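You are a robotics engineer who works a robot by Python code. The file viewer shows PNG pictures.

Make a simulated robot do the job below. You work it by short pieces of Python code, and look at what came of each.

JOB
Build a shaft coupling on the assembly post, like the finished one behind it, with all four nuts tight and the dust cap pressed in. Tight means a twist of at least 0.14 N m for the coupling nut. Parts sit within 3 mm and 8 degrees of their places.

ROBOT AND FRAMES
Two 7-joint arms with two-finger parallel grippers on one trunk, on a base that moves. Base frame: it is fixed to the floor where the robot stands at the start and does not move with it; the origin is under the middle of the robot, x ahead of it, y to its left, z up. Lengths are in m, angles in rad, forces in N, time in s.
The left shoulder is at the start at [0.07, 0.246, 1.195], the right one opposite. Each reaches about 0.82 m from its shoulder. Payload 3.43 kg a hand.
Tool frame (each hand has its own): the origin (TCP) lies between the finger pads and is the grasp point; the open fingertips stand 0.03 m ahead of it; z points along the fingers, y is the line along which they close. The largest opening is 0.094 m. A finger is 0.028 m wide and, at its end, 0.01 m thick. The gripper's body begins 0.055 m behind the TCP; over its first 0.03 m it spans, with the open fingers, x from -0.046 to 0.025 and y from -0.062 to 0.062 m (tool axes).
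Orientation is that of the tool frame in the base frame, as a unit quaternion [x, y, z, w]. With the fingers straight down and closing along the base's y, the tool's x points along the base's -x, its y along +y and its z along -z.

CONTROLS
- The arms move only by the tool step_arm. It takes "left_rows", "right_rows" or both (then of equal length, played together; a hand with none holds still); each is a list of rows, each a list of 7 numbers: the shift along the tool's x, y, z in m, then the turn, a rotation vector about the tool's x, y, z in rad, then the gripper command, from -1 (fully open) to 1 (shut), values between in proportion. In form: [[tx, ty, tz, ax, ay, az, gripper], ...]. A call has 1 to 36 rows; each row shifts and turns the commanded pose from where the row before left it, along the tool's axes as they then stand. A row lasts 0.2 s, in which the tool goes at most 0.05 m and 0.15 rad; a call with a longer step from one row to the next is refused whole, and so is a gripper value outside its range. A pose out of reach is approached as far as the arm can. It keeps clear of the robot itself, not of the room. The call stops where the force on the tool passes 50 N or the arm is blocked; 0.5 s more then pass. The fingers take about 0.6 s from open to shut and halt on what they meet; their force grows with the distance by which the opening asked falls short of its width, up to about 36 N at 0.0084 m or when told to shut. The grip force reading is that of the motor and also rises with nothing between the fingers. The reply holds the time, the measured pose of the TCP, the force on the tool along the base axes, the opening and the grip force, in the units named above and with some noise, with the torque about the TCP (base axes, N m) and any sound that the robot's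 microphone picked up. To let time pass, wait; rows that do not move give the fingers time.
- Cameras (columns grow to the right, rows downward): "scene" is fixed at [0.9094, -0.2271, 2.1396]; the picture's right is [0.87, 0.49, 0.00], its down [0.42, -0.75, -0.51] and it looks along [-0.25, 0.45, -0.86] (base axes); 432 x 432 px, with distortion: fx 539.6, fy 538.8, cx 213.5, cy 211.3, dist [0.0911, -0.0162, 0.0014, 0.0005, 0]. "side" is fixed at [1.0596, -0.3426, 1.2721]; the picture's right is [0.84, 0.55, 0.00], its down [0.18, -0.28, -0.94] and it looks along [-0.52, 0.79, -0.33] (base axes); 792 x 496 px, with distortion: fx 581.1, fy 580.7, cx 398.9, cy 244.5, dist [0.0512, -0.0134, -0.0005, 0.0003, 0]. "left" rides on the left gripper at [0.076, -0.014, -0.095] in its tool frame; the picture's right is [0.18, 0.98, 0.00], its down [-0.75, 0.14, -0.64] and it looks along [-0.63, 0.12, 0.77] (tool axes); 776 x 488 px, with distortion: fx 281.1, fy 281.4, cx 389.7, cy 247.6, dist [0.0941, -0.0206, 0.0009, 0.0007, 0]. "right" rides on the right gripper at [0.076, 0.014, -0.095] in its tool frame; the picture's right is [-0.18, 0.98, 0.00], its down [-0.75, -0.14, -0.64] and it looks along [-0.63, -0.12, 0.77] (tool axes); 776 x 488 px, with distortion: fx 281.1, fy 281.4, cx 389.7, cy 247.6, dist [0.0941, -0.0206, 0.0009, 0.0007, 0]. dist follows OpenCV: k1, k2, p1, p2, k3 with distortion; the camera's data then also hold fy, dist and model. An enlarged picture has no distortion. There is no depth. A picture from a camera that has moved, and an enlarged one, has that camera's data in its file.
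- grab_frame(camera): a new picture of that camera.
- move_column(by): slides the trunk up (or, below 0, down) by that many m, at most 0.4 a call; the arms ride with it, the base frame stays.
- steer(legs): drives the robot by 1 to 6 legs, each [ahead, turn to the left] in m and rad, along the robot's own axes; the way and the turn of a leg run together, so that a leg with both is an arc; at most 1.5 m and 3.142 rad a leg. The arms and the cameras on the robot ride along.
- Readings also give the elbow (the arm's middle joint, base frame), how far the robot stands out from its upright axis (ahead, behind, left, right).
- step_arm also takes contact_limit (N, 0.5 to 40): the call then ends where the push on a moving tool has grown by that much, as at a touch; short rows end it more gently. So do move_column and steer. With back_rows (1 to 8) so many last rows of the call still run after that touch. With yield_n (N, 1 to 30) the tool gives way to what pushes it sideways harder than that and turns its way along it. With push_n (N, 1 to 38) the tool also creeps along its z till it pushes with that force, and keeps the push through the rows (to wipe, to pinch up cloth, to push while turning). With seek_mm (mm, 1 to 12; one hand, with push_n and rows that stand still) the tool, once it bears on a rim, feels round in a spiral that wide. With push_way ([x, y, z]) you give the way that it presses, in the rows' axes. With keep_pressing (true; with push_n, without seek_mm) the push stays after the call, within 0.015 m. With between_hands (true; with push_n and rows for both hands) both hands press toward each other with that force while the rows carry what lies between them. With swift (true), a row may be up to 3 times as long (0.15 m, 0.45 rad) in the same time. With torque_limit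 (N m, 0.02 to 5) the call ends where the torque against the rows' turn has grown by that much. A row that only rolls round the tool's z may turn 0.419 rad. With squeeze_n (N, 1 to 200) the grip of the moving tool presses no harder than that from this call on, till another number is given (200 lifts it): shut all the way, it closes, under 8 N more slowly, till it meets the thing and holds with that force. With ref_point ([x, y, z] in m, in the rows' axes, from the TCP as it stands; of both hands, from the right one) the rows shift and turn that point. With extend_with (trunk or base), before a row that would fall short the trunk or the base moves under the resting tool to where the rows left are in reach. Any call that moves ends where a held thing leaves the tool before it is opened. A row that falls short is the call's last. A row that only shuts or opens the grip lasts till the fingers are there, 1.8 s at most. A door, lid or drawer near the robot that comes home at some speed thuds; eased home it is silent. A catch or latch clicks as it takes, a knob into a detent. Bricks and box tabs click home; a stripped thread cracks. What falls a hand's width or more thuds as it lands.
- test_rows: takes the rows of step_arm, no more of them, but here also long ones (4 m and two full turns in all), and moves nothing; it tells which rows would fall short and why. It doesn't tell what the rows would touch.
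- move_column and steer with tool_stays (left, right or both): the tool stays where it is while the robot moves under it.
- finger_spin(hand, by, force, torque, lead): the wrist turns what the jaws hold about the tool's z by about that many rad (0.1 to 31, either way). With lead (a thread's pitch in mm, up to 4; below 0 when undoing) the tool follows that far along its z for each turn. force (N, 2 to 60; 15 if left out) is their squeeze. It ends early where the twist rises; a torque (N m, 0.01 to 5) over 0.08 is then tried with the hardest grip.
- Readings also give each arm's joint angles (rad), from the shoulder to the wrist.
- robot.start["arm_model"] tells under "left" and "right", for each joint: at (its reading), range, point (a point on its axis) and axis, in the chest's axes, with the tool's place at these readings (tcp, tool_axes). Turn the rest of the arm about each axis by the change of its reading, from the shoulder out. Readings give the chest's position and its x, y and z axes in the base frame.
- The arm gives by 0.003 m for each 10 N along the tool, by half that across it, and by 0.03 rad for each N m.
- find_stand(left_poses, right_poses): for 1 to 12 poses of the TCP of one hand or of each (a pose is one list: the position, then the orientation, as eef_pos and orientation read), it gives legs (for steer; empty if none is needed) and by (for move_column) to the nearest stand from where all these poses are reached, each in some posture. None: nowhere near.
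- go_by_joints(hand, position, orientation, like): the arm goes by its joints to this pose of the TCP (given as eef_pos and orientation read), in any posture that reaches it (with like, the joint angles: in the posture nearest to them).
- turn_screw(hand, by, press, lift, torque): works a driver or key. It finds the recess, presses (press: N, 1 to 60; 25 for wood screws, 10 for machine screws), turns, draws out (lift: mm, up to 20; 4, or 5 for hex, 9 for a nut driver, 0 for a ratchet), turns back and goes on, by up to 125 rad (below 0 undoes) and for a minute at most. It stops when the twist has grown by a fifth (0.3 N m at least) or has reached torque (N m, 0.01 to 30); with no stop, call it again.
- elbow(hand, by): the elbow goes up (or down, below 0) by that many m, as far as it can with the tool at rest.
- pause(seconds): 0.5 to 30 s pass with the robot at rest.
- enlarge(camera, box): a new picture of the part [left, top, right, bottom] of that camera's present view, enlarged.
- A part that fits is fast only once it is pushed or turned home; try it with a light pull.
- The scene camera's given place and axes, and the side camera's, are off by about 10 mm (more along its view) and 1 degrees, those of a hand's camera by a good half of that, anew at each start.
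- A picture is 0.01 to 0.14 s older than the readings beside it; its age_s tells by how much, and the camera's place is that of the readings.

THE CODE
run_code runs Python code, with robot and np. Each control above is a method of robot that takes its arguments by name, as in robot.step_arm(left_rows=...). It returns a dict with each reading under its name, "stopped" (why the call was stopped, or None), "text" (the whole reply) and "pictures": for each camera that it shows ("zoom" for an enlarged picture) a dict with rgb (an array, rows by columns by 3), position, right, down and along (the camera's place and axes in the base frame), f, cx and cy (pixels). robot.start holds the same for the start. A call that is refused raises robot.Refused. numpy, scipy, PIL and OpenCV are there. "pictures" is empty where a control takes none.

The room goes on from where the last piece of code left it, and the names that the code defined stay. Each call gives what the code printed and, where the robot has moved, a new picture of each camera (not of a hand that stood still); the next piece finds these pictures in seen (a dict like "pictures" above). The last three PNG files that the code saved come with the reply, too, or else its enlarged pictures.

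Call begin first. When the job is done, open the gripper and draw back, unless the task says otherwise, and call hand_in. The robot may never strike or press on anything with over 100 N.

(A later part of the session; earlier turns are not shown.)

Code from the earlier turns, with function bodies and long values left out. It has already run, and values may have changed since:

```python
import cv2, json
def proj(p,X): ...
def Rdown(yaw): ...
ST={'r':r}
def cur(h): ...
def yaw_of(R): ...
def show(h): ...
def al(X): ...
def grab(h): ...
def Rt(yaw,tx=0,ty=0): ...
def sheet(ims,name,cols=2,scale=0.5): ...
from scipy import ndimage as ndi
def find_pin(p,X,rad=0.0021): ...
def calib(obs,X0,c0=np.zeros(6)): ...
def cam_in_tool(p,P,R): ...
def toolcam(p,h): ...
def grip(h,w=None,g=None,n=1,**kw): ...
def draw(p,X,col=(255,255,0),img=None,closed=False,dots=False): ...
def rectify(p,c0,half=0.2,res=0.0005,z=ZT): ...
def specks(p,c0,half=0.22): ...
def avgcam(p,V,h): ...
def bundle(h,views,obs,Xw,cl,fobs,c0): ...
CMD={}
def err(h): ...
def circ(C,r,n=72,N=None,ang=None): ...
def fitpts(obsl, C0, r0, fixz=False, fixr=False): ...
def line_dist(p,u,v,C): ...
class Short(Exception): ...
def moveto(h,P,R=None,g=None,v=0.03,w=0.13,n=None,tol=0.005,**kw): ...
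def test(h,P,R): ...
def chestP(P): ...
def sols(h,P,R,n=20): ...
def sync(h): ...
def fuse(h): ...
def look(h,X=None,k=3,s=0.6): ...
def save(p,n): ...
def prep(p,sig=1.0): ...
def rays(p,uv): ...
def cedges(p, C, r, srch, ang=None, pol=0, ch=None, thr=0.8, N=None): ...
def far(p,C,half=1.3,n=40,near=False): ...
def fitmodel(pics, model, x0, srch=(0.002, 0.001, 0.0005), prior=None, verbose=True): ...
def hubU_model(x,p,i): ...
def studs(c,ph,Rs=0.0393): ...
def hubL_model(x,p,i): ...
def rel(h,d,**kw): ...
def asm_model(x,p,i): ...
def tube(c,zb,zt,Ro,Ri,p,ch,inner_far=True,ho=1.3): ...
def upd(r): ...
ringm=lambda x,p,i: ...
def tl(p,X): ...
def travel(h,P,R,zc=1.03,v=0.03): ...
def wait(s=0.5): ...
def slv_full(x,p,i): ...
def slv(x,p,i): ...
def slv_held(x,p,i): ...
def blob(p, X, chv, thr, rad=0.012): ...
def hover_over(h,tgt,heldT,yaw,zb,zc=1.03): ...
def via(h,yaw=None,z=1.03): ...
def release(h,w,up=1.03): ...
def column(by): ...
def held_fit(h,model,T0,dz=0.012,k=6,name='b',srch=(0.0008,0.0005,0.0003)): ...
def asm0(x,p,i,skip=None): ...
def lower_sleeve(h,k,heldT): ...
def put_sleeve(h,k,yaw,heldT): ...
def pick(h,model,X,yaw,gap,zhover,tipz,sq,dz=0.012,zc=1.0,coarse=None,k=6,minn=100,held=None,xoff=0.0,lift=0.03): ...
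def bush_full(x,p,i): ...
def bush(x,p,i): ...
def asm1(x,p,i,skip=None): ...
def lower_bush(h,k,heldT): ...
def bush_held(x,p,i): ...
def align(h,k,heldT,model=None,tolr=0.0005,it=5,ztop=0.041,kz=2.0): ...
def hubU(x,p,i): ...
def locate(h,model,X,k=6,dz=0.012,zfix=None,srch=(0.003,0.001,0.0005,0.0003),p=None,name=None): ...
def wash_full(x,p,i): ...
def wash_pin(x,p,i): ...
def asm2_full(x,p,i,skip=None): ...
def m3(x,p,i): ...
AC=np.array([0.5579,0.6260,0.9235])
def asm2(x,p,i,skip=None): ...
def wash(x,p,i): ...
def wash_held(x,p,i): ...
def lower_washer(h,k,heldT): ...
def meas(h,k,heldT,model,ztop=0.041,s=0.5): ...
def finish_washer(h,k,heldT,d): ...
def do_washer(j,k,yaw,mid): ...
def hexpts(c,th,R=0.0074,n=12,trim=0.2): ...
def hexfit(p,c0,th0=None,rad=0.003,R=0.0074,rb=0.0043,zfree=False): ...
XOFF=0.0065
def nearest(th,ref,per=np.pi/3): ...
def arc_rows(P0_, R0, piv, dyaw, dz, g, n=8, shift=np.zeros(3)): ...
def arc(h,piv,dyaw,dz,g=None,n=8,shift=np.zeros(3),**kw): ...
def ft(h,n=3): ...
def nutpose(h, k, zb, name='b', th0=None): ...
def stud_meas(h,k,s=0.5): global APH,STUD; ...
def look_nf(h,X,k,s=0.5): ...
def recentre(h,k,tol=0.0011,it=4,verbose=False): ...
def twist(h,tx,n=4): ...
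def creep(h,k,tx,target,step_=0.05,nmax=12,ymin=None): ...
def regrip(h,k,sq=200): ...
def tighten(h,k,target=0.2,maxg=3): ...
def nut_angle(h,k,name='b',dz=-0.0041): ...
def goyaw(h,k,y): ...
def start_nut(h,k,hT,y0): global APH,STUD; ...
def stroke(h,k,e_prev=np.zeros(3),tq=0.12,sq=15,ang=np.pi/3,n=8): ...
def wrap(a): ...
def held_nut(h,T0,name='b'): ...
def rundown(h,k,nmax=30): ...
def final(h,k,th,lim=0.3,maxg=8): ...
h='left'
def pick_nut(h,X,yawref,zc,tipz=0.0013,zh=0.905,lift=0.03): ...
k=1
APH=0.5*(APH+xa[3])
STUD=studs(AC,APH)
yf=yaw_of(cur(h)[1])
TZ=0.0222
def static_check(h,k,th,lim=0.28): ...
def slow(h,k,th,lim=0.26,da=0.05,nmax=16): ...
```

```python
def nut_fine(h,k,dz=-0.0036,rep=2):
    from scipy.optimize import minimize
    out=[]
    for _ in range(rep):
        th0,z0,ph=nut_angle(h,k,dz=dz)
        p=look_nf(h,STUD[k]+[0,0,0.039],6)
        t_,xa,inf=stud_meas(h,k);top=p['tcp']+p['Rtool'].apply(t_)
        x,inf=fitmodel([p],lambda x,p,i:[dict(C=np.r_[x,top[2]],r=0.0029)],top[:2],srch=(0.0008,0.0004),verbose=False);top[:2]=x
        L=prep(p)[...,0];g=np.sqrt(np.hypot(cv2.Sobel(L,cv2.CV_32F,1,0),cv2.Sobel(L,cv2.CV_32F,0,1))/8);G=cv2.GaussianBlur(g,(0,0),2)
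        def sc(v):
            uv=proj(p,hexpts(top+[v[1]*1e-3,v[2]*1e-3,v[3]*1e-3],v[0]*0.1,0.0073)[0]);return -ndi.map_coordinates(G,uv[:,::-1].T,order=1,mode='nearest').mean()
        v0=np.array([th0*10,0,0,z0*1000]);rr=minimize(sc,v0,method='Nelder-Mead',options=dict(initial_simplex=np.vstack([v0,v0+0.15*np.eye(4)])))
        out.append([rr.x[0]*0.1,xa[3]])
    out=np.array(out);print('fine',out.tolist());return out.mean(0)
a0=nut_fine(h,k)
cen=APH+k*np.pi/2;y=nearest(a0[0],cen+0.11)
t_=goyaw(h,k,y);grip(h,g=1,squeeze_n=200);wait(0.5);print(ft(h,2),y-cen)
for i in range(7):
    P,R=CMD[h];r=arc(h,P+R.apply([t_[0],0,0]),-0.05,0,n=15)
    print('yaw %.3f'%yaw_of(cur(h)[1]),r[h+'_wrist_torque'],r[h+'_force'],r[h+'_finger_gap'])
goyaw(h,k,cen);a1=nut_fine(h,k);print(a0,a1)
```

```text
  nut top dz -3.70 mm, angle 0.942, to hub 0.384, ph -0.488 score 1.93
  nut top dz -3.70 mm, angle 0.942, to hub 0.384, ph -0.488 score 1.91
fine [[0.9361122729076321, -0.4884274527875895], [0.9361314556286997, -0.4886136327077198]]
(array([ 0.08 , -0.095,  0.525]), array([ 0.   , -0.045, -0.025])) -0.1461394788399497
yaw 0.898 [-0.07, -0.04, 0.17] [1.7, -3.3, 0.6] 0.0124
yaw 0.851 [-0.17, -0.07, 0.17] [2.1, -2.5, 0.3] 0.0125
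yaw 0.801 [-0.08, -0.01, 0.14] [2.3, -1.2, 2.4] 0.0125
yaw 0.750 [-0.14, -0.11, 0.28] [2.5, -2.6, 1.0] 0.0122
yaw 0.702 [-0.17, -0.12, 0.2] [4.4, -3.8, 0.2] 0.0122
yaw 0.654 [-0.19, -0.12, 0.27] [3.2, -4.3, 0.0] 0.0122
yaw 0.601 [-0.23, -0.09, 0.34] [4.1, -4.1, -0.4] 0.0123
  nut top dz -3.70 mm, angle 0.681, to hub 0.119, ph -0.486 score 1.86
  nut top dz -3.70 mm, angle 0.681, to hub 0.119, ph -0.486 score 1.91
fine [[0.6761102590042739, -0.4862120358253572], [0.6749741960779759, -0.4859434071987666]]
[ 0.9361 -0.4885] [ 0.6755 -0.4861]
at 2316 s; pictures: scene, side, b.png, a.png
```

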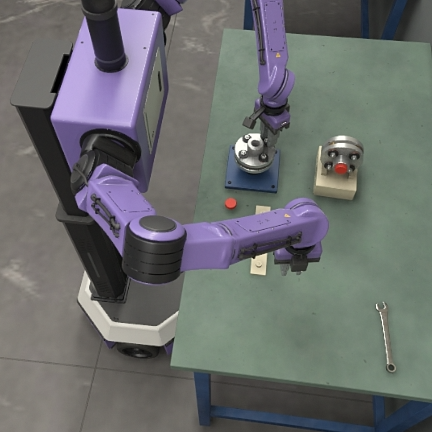

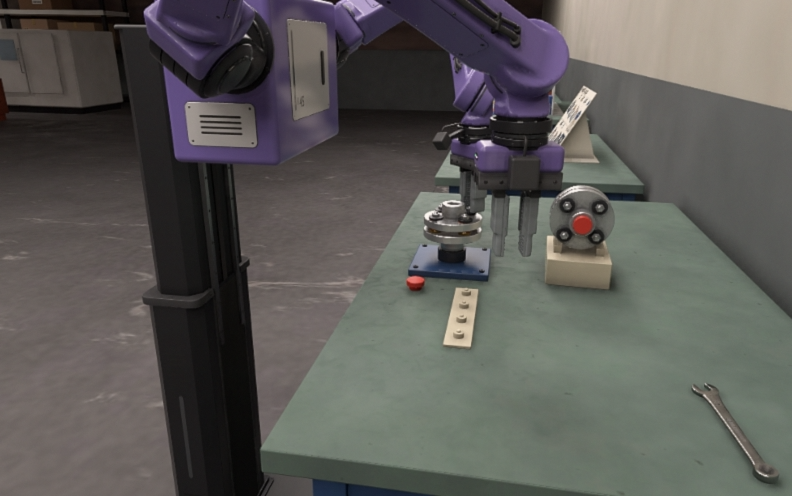

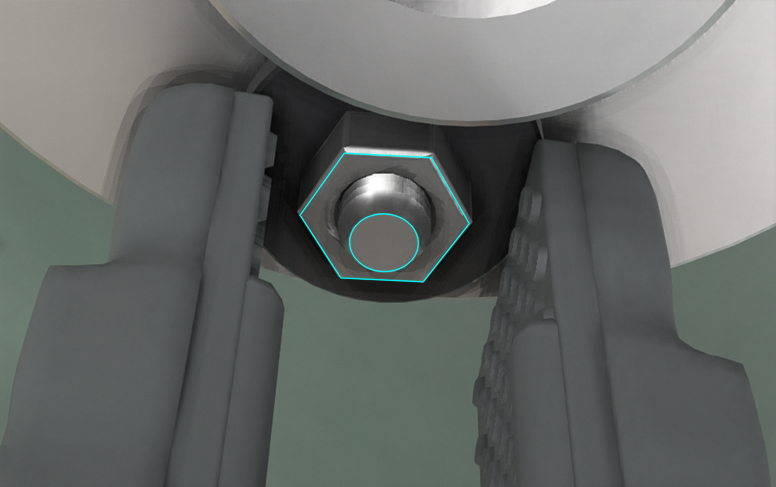

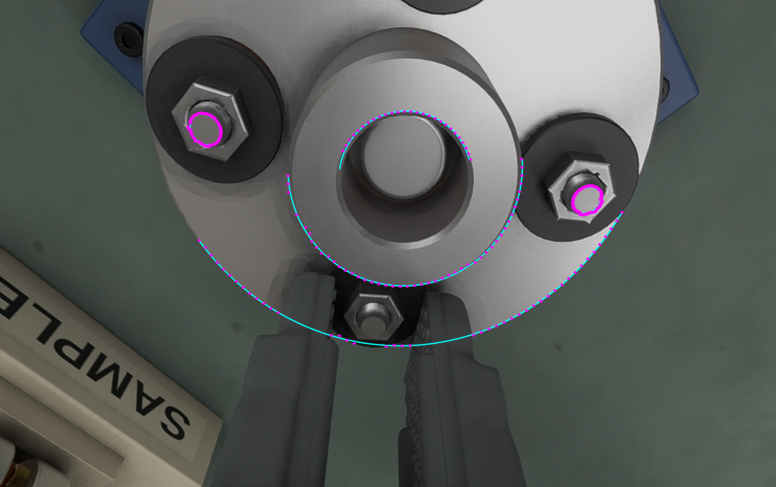

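```python
def probe(h,k,a0,lim=0.25,ang=0.18,n=36):
    cen=APH+k*np.pi/2;y=nearest(a0[0],cen+0.15)
    t_=goyaw(h,k,y);grip(h,g=1,squeeze_n=200);wait(0.5);F0,T0=ft(h,2);y0=yaw_of(cur(h)[1])
    P,R=CMD[h];r=arc(h,P+R.apply([t_[0],0,0]),-ang,0,n=n,torque_limit=lim)
    print('probe at %.2f: T0 %.3f hand turned %.3f'%(y-cen,T0[2],wrap(y0-yaw_of(cur(h)[1]))),'STOP' if r['stopped'] else 'free',r[h+'_wrist_torque'],r[h+'_force'],r[h+'_finger_gap'])
    goyaw(h,k,cen);a1=nut_fine(h,k,rep=1);d=nearest((a0[0]-a0[1])-(a1[0]-a1[1]),0.2);print('nut moved %.3f'%d)
    return a1,bool(r['stopped']),d
a1,s_,d_=probe(h,k,a1)
a1,s_,d_=probe(h,k,a1,lim=0.2)
```

```text
STOP: stopped in row 16 (left hand): the torque grew by the amount asked; the commanded pose is now the measured one
probe at 0.64: T0 0.010 hand turned 0.061 STOP [-0.05, 0.01, 0.1] [0.7, 1.1, 0.8] 0.0123
  nut top dz -3.70 mm, angle 0.654, to hub 0.094, ph -0.487 score 1.88
fine [[0.6490966865278195, -0.4866061595573432]]
nut moved 0.026
STOP: stopped in row 11 (left hand): the torque grew by the amount asked; the commanded pose is now the measured one
probe at 0.61: T0 0.010 hand turned 0.038 STOP [0.08, 0.01, 0.04] [0.2, 0.7, 0.9] 0.0122
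  nut top dz -3.70 mm, angle 0.628, to hub 0.068, ph -0.487 score 1.81
fine [[0.6443609884409698, -0.4864964363359169]]
nut moved 0.005
at 2343 s; pictures: scene, side, b.png, a.png
```

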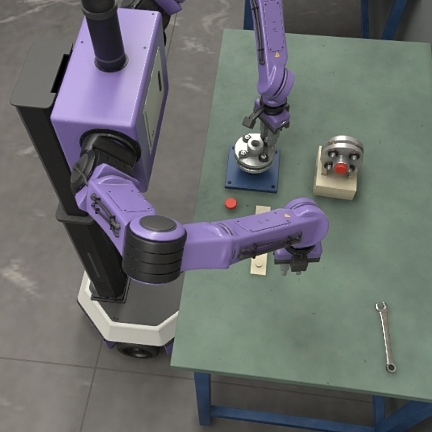

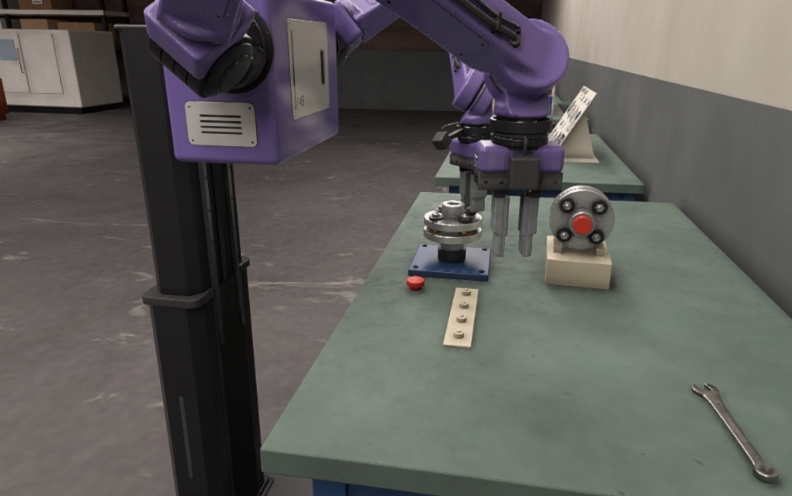

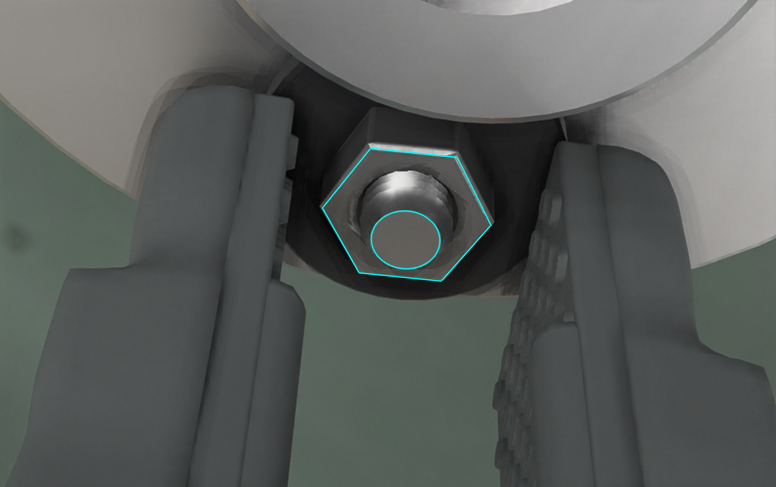

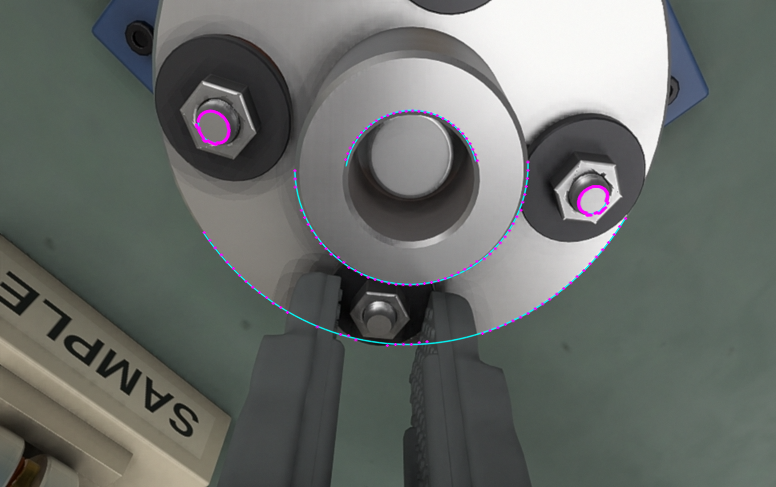

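```python
def rise(h,z=1.02):
    moveto(h,np.r_[CMD[h][0][:2],z],v=0.008,tol=0.008);wait(0.5);sync(h);moveto(h,CMD[h][0],Rdown(yaw_of(CMD[h][1])),n=1)
def over_nut(h,k):
    y=APH+k*np.pi/2;R=Rdown(y);P=np.r_[STUD[k][:2],0.9645]-R.apply([XOFF,0,TZ])
    grip(h,0.0215);moveto(h,np.r_[P[:2],1.02],y,v=0.01);wait(0.5)
    moveto(h,P+[0,0,0.016],v=0.006);t_,xa,inf=stud_meas(h,k);e=t_-[XOFF,0,TZ];print('over',(e*1000).round(1))
    assert np.abs(e[:2]).max()<0.005
    rel(h,CMD[h][1].apply([e[0],e[1],0]),n=2)
    r=moveto(h,CMD[h][0]-[0,0,e[2]],v=0.002,contact_limit=4);assert not r['stopped']
    return recentre(h,k,tol=0.0009)[0]
rise(h)
for kk in [0,3,2]:
    y=APH+kk*np.pi/2;P=np.r_[STUD[kk][:2],0.9645]-Rdown(y).apply([XOFF,0,TZ]);print(kk,test(h,P,y)['text'])
k=0;over_nut(h,k);show(h);a0=nut_fine(h,k,rep=1)
a0,s_,d_=probe(h,k,a0,lim=0.2)
```

```text
every row is in reach
0 every row is in reach
left hand would fall short: row 15, 16, 17, 18, 19, 20, 21, 22, 23, 24 (row 15: the arm would meet the robot's body; short by 0.002 m and 0.052 rad; another posture of the arm reaches the last pose; with extend_with the robot looks for a place from which the rows are in reach)
3 left hand would fall short: row 15, 16, 17, 18, 19, 20, 21, 22, 23, 24 (row 15: the arm would meet the robot's body; short by 0.002 m and 0.052 rad; another posture of the arm reaches the last pose; with extend_with the robot looks for a place from which the rows are in reach)
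every row is in reach
2 every row is in reach
over [-1.  -0.7 15.6]
left [0.597  0.6043 0.987 ] yaw -0.483 tilt [-0.001 -0.004] F [-0.17, -0.14, 0.17] T [0.01, 0.03, 0.02] gap 0.0213 gf 0.1 q [1.965, 0.442, 0.942, 2.03, -1.082, -1.203, 0.876]
  nut top dz -3.70 mm, angle 0.419, to hub 0.908, ph -0.489 score 1.78
fine [[0.4452639971832719, -0.4891313439160191]]
STOP: stopped in row 5 (left hand): the torque grew by the amount asked; the commanded pose is now the measured one
probe at -0.11: T0 0.055 hand turned 0.011 STOP [-0.02, -0.02, 0.04] [-0.3, 1.0, -0.4] 0.0118
  nut top dz -3.70 mm, angle 0.419, to hub 0.907, ph -0.488 score 1.78
fine [[0.44147168666702497, -0.4887354559900047]]
nut moved 0.004
at 2370 s; pictures: scene, left, side, b.png, a.png
```

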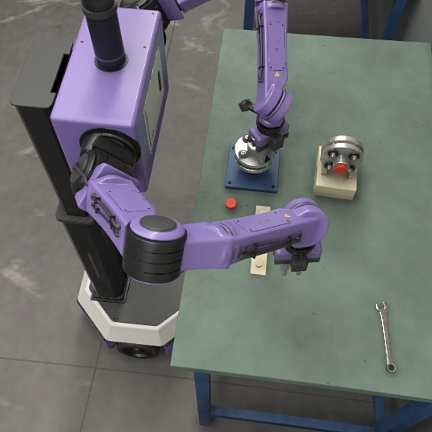

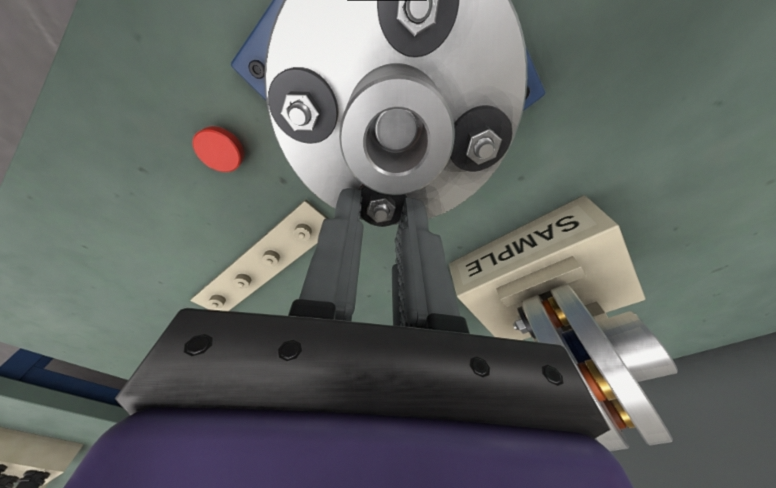

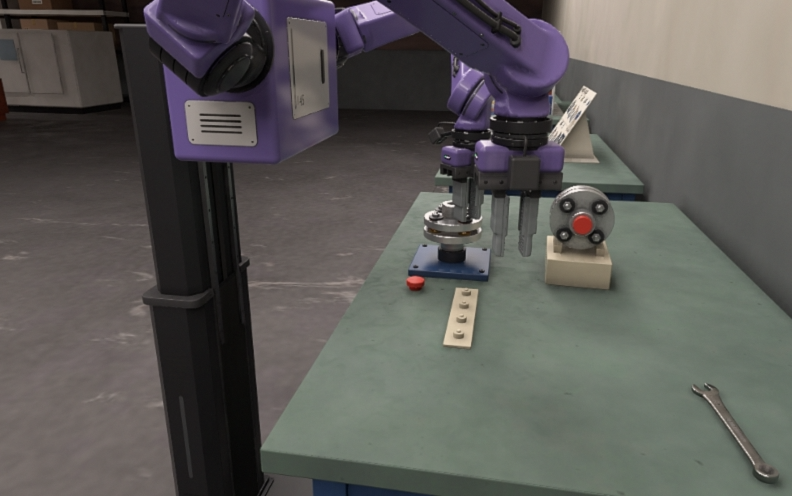

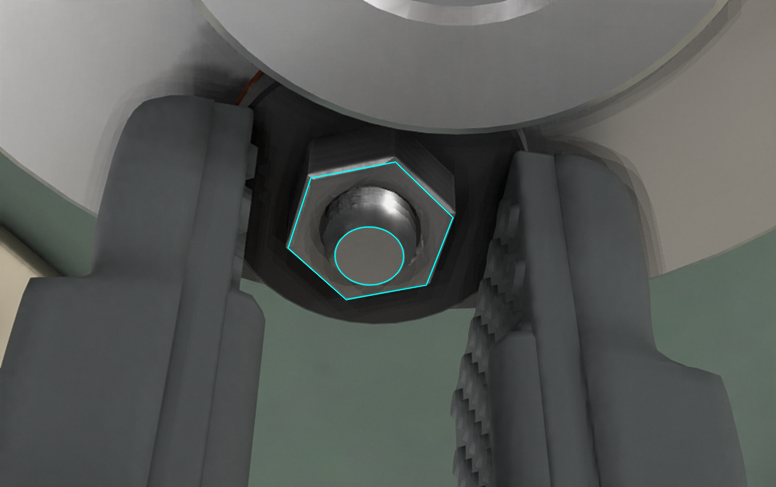

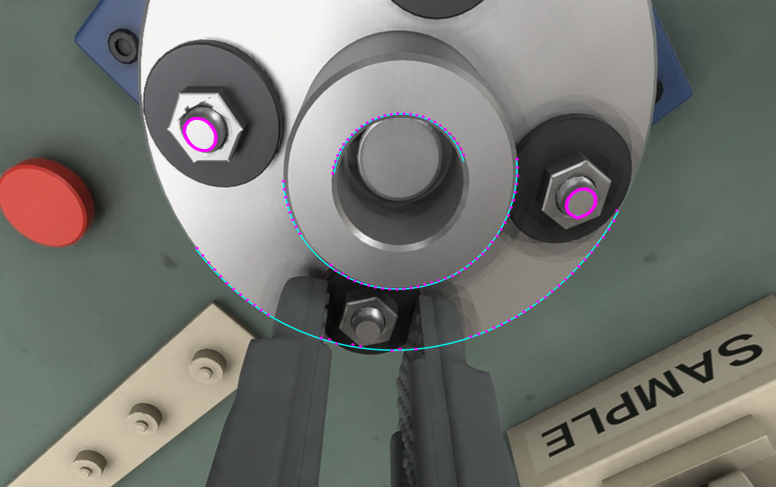

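```python
def crawl(h,k,a0,nmax=7,lim=0.33):
    cen=APH+k*np.pi/2;y=nearest(a0[0],cen+0.2)
    t_=goyaw(h,k,y);grip(h,g=1,squeeze_n=200);wait(0.5);out=[]
    for i in range(nmax):
        if wrap(yaw_of(CMD[h][1])-cen)-0.05<-0.62:break
        P,R=CMD[h];r=arc(h,P+R.apply([t_[0],0,0]),-0.05,0,n=12)
        F=np.array(r[h+'_force']);Tn=np.array(r[h+'_wrist_torque'])-np.cross(cur(h)[1].apply([t_[0],0,0]),F)
        out.append((round(float(Tn[2]),2),round(float(np.linalg.norm(F))),round(r[h+'_finger_gap']*1000,1)))
        if Tn[2]>lim or np.linalg.norm(F)>12 or r[h+'_finger_gap']>0.0133:break
    print('crawl from %.2f'%(y-cen),out)
    goyaw(h,k,cen);a1=nut_fine(h,k,rep=1);d=nearest((a0[0]-a0[1])-(a1[0]-a1[1]),0.3);print('nut moved %.3f of %.2f'%(d,0.05*len(out)))
    return a1
a0=crawl(h,k,a0)
a0,s_,d_=probe(h,k,a0,lim=0.22)
```

```text
crawl from -0.12 [(0.14, 2, 12.1), (0.24, 4, 12.2), (0.21, 4, 12.2), (0.26, 3, 12.5), (0.35, 3, 12.2)]
  nut top dz -3.70 mm, angle 0.288, to hub 0.778, ph -0.490 score 1.72
fine [[0.2888009104306825, -0.4897135750452948]]
nut moved 0.152 of 0.25
STOP: stopped in row 6 (left hand): the torque grew by the amount asked; the commanded pose is now the measured one
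probe at -0.27: T0 0.070 hand turned 0.017 STOP [-0.01, 0.01, 0.08] [-0.7, 0.4, 0.6] 0.0123
  nut top dz -3.70 mm, angle 0.288, to hub 0.778, ph -0.490 score 1.75
fine [[0.28779833889281553, -0.4900221558622302]]
nut moved 0.001
at 2402 s; pictures: scene, side, b.png, a.png
```

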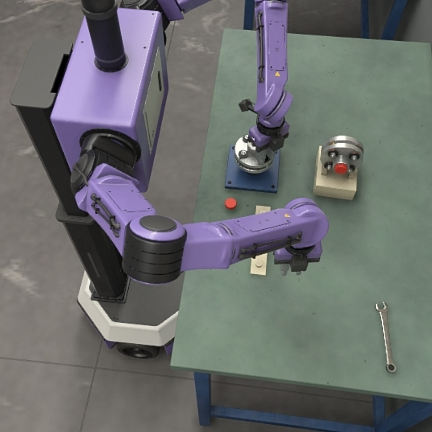

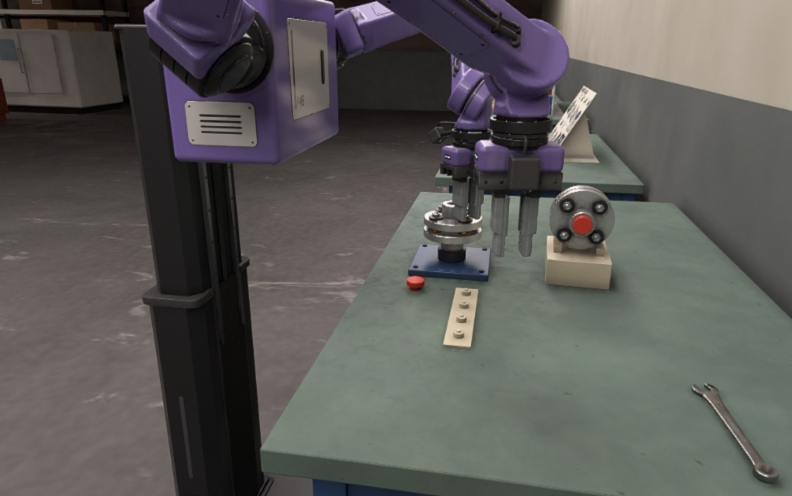

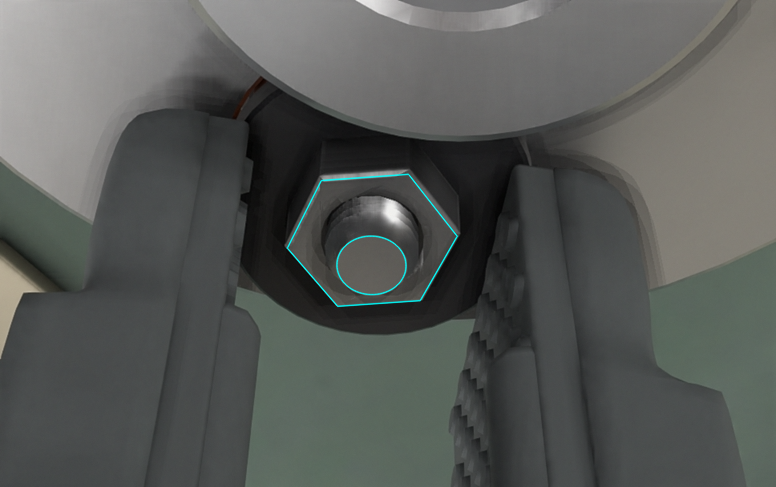

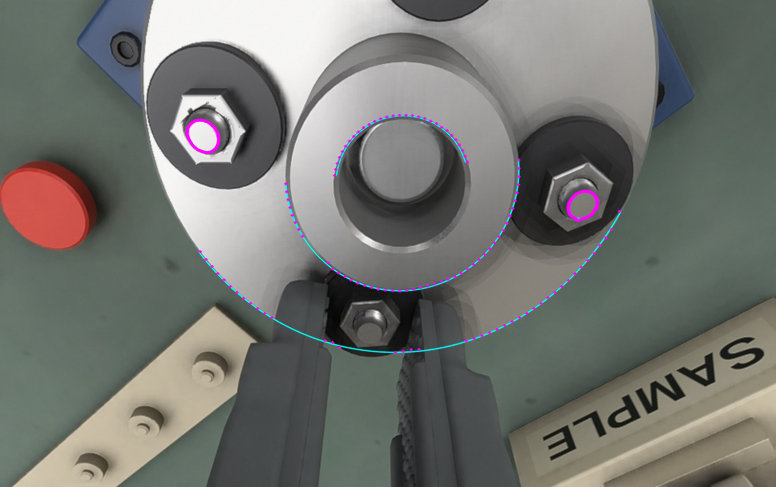

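```python
rise(h);k=3
y=APH+k*np.pi/2;P=np.r_[STUD[k][:2],0.9645]-Rdown(y).apply([XOFF,0,TZ])
ok=all('every row' in test(h,Pp,yy)['text'] for Pp,yy in [(P,y),(P,y-0.65),(P+[0,0,0.035],y)])
if ok:
    over_nut(h,k);show(h);a0=nut_fine(h,k,rep=1)
    a0,s_,d_=probe(h,k,a0,lim=0.2)
    a0=crawl(h,k,a0)
    a0,s_,d_=probe(h,k,a0,lim=0.22)
```

```text
every row is in reach
every row is in reach
every row is in reach
over [-0.5  1.3 16.3]
left [0.5377 0.585  0.9869] yaw -2.059 tilt [-0.001 -0.003] F [0.08, 0.31, 0.14] T [0.01, 0.04, -0.01] gap 0.0215 gf 0.1 q [1.808, 0.583, 1.094, 2.253, -1.237, -1.393, -0.424]
  nut top dz -4.70 mm, angle 0.209, to hub 0.699, ph -0.490 score 1.73
fine [[0.2071856121049902, -0.4896946427787191]]
STOP: stopped in row 6 (left hand): the torque grew by the amount asked; the commanded pose is now the measured one
probe at 0.17: T0 -0.035 hand turned 0.009 STOP [0.03, 0.0, 0.03] [0.3, -0.6, 0.1] 0.0121
  nut top dz -3.10 mm, angle 0.785, to hub 0.251, ph -0.513 score 1.16
fine [[0.7928544969236646, -0.5044497921789213]]
nut moved 0.447
crawl from -0.27 [(0.16, 3, 13.7)]
  nut top dz -4.50 mm, angle 0.157, to hub 0.645, ph -0.488 score 1.67
fine [[0.18614998064008237, -0.4882243934062951]]
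nut moved 0.623 of 0.05
STOP: stopped in row 8 (left hand): the torque grew by the amount asked; the commanded pose is now the measured one
probe at 0.15: T0 0.005 hand turned 0.029 STOP [0.01, -0.01, 0.04] [1.9, -3.0, -0.1] 0.012
  nut top dz -4.70 mm, angle 0.183, to hub 0.673, ph -0.489 score 1.69
fine [[0.164532718057151, -0.48922210847193814]]
nut moved 0.021
at 2453 s; pictures: scene, left, side, b.png, a.png
```

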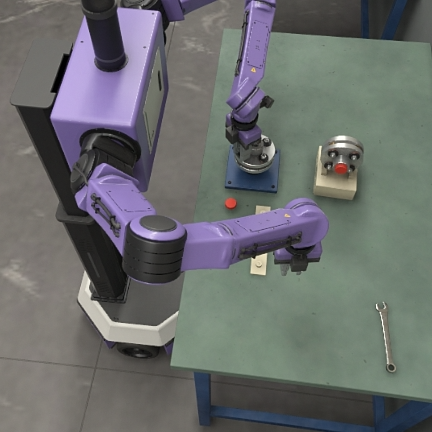

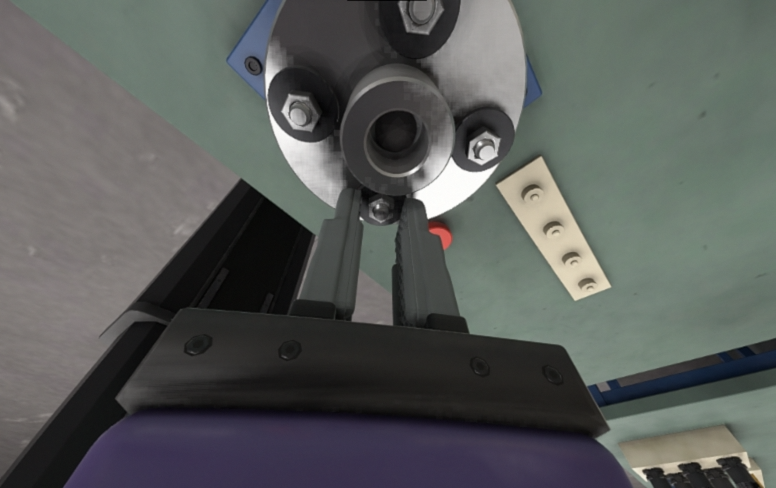

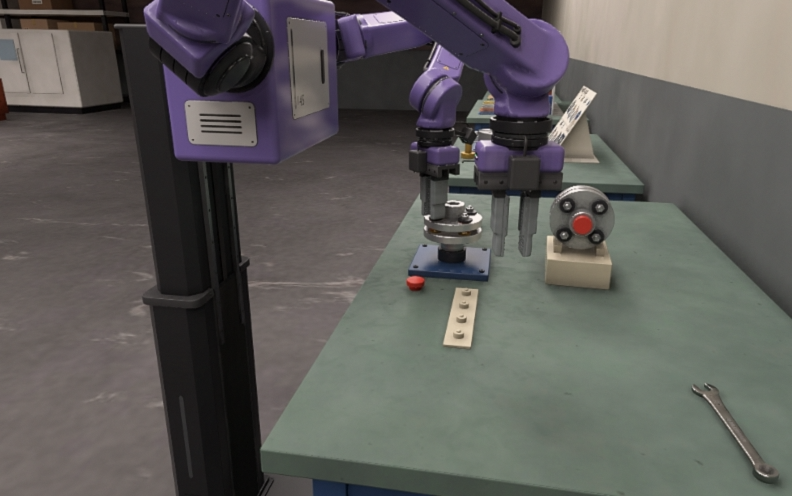

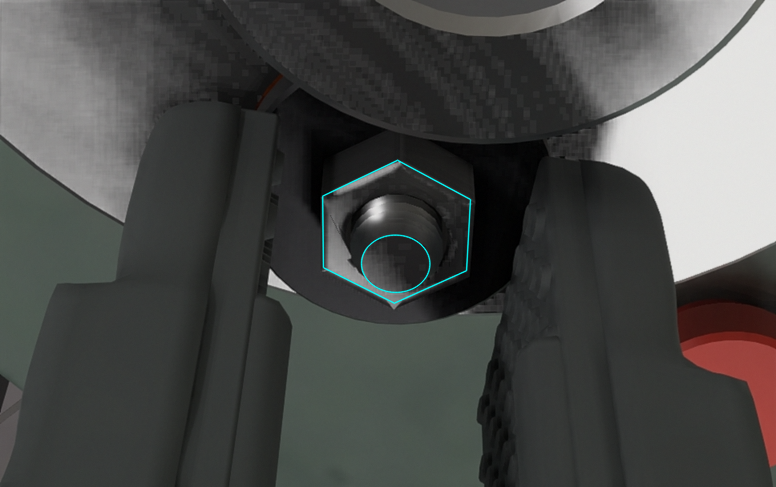

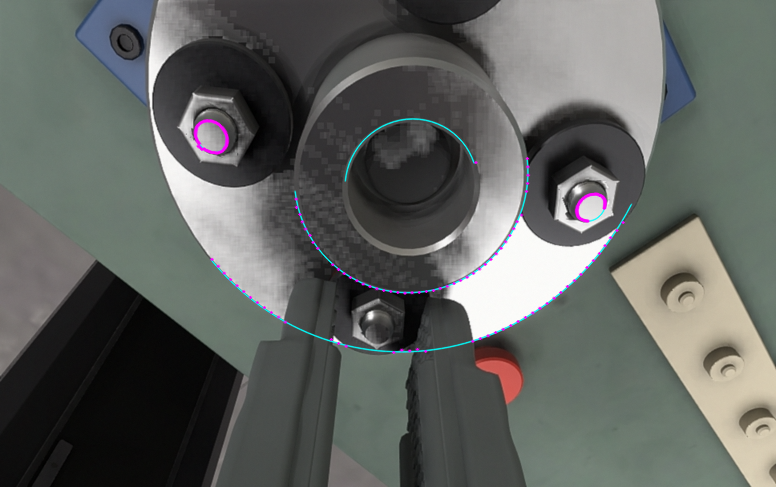

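```python
a0=crawl(h,k,a0)
print(a0)
```

```text
crawl from 0.13 [(0.16, 1, 12.2), (0.23, 0, 12.2), (0.14, 2, 12.2), (0.24, 2, 12.2), (0.21, 4, 12.2), (0.16, 2, 12.2), (0.26, 4, 12.2)]
  nut top dz -4.70 mm, angle 0.942, to hub 0.363, ph -0.467 score 1.62
fine [[0.9275000398155684, -0.46759436483207223]]
nut moved 0.306 of 0.35
[ 0.9275 -0.4676]
at 2480 s; pictures: scene, side, b.png, a.png
```

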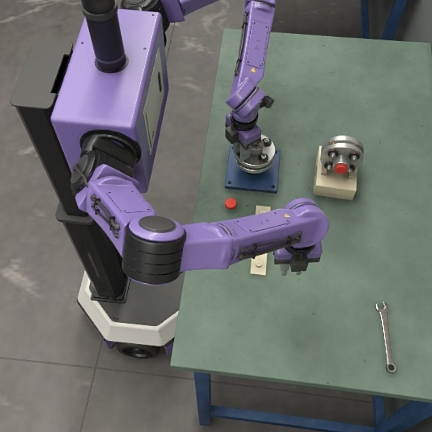

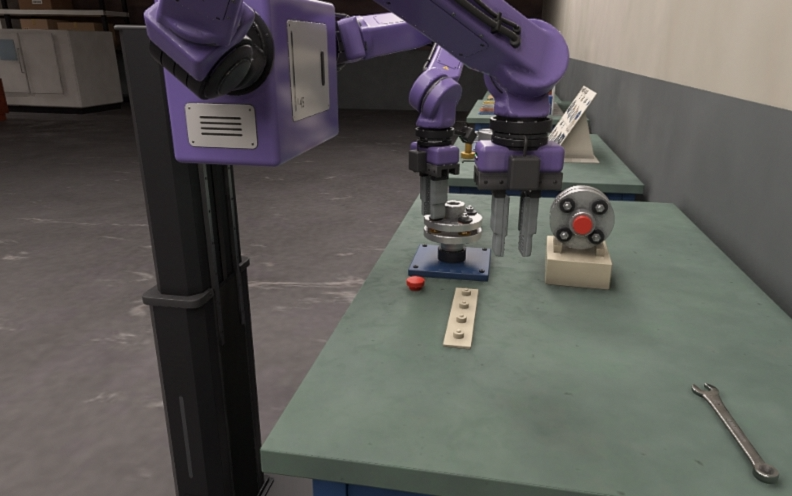

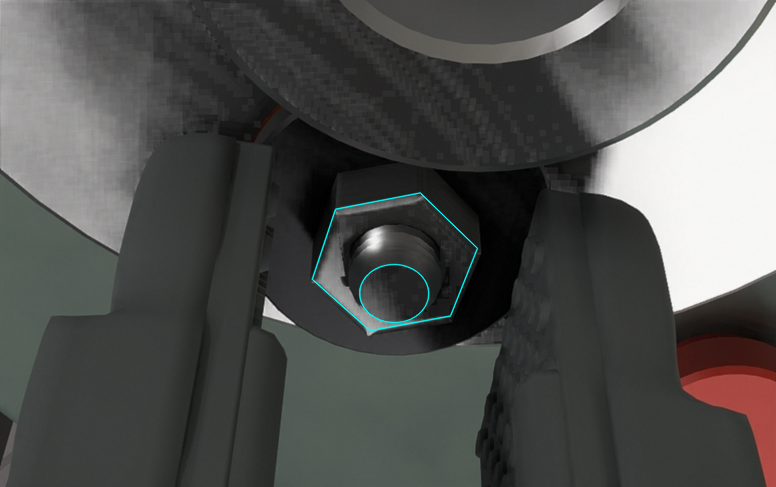

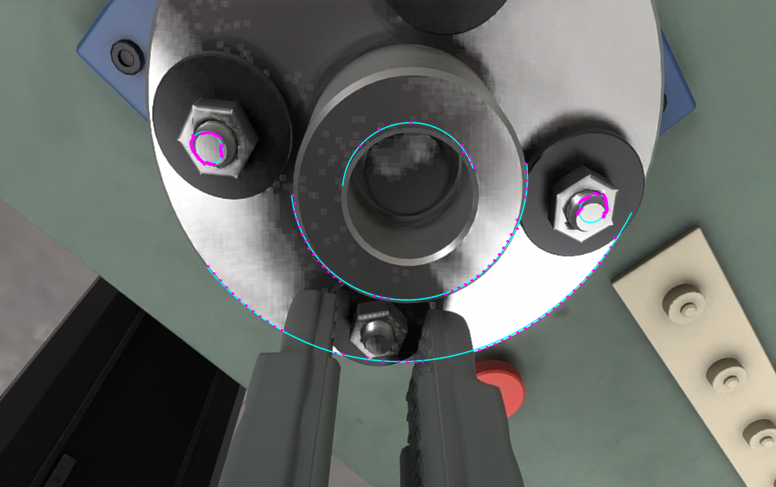

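```python
APH=-0.489;STUD=studs(AC,APH)
a0=crawl(h,k,a0,nmax=9)
a0,s_,d_=probe(h,k,a0,lim=0.22)
```

```text
crawl from -0.15 [(0.22, 1, 12.1), (0.23, 2, 12.2), (0.24, 3, 12.1), (0.26, 3, 12.1), (0.22, 6, 12.1), (0.26, 5, 12.2), (0.24, 8, 12.2), (0.24, 8, 12.4), (0.23, 9, 12.4)]
  nut top dz -4.70 mm, angle 0.602, to hub 0.056, ph -0.501 score 1.57
fine [[0.5878409499511236, -0.50222332801665]]
nut moved 0.305 of 0.45
STOP: stopped in row 9 (left hand): the torque grew by the amount asked; the commanded pose is now the measured one
probe at 0.56: T0 -0.040 hand turned 0.031 STOP [0.07, 0.03, 0.06] [-0.4, -0.7, 0.7] 0.0121
  nut top dz -4.70 mm, angle 0.602, to hub 0.044, ph -0.489 score 1.58
fine [[0.5900487316835807, -0.4893728666510709]]
nut moved 0.011
at 2528 s; pictures: scene, side, b.png, a.png
```

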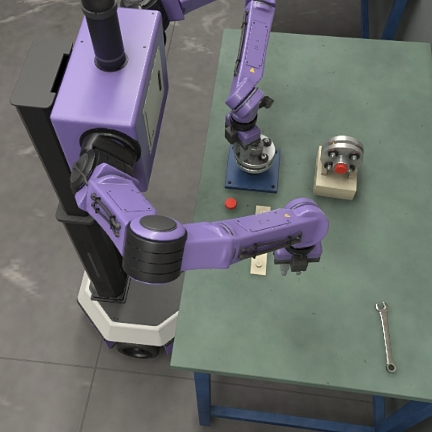

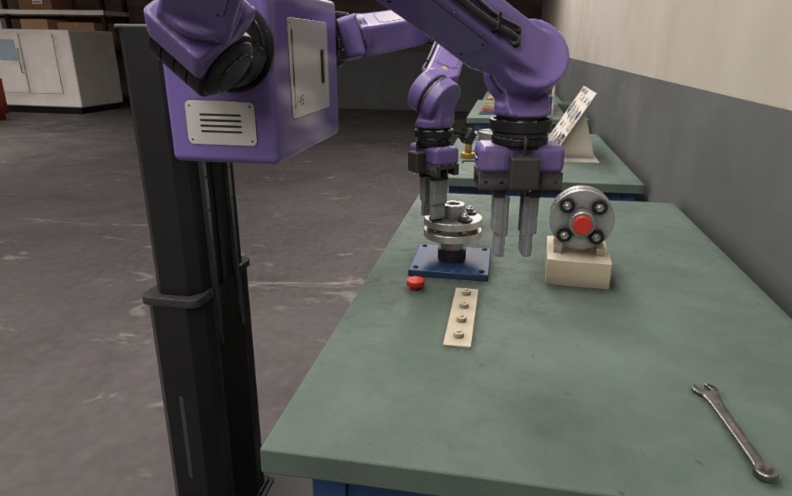

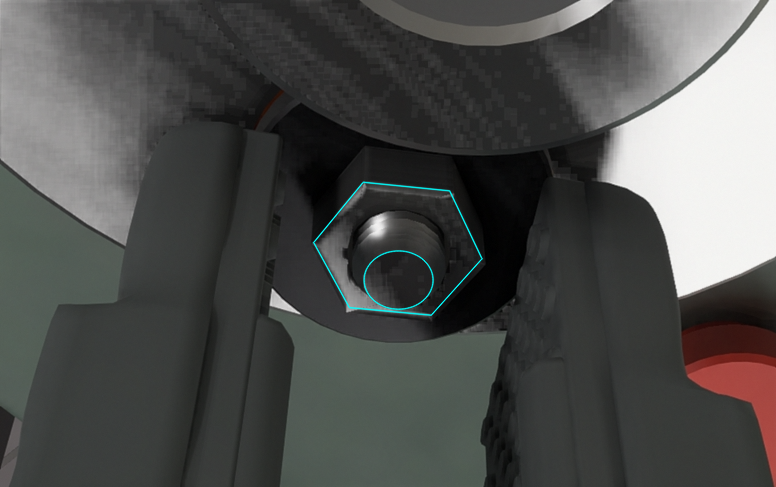

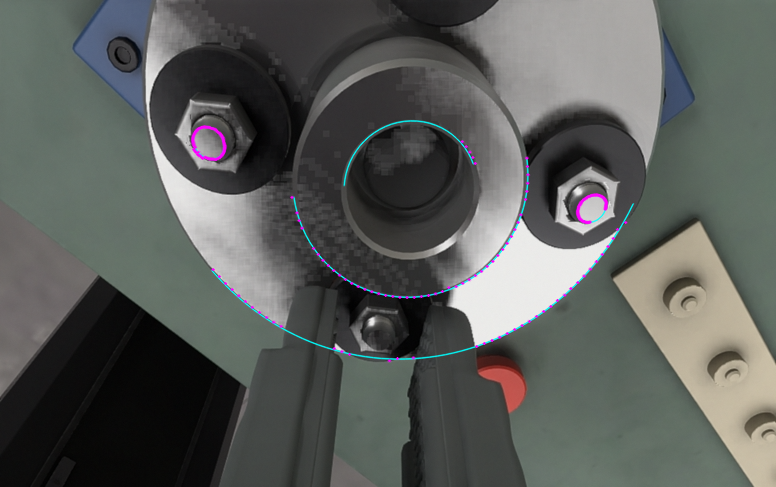

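```python
rise(h);k=2;APH=-0.489;STUD=studs(AC,APH)
y=APH+k*np.pi/2;P=np.r_[STUD[k][:2],0.9645]-Rdown(y).apply([XOFF,0,TZ])
ok=all('every row' in test(h,Pp,yy)['text'] for Pp,yy in [(P,y),(P,y-0.65),(P+[0,0,0.035],y)])
if ok:
    over_nut(h,k);show(h);a0=nut_fine(h,k,rep=2)
```

```text
every row is in reach
every row is in reach
every row is in reach
over [-0.3 -0.1 14.7]
left [0.5172 0.6476 0.9877] yaw 2.651 tilt [-0.    -0.002] F [-0.17, -0.23, 0.15] T [0.01, -0.02, -0.01] gap 0.0213 gf 0.1 q [1.696, 0.894, 1.189, 2.344, -1.255, -1.56, -2.115]
  nut top dz -4.70 mm, angle 0.628, to hub 0.070, ph -0.489 score 1.93
  nut top dz -4.70 mm, angle 0.628, to hub 0.070, ph -0.489 score 1.90
fine [[0.6280804031757022, -0.4888509357400706], [0.6252515629672738, -0.48955348055711767]]
at 2544 s; pictures: scene, left, side, b.png, a.png
```

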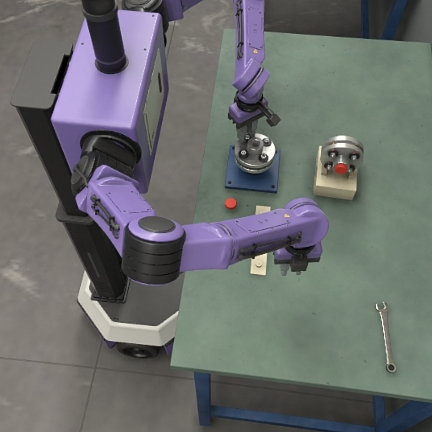

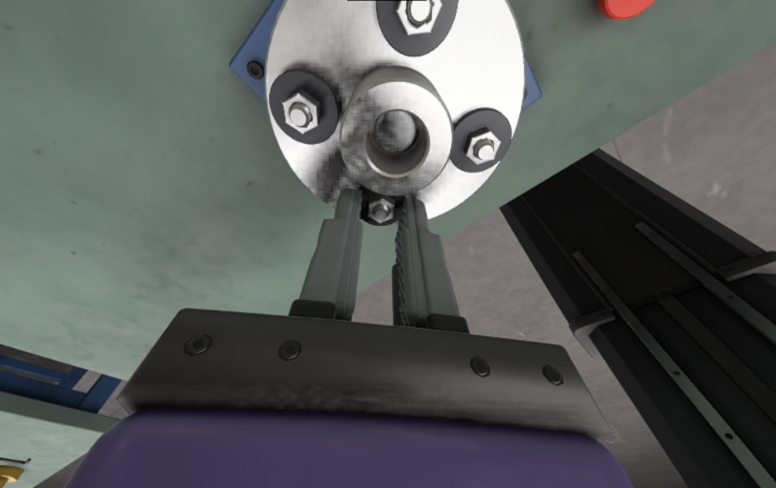

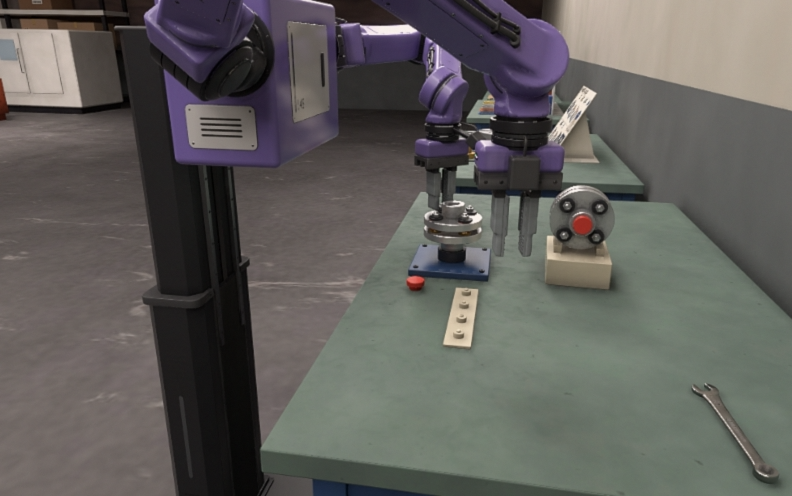

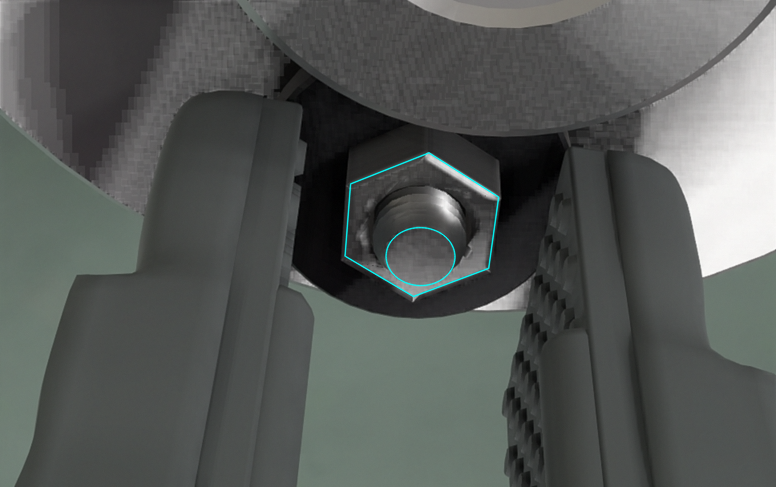

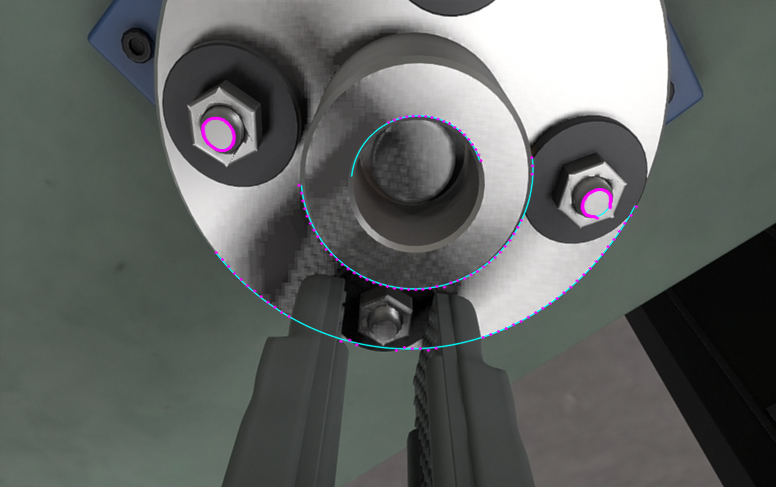

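```python
a0=crawl(h,k,a0,nmax=9)
a0,s_,d_=probe(h,k,a0,lim=0.22)
```

```text
crawl from 0.07 [(0.16, 1, 12.1), (0.15, 3, 12.2), (0.2, 3, 12.2), (0.24, 3, 12.4), (0.18, 4, 12.4), (0.24, 5, 12.5), (0.26, 5, 12.5), (0.27, 5, 12.5), (0.26, 5, 12.5)]
  nut top dz -4.70 mm, angle 0.288, to hub 0.774, ph -0.486 score 1.83
fine [[0.28785401528966564, -0.48609763917456505]]
nut moved 0.342 of 0.45
STOP: stopped in row 12 (left hand): the torque grew by the amount asked; the commanded pose is now the measured one
probe at -0.27: T0 -0.050 hand turned 0.045 STOP [-0.01, 0.01, 0.04] [-1.2, 0.6, 0.3] 0.0121
  nut top dz -4.70 mm, angle 0.262, to hub 0.749, ph -0.487 score 1.81
fine [[0.26592447315706735, -0.48706398502678205]]
nut moved 0.021
at 2589 s; pictures: scene, side, b.png, a.png
```

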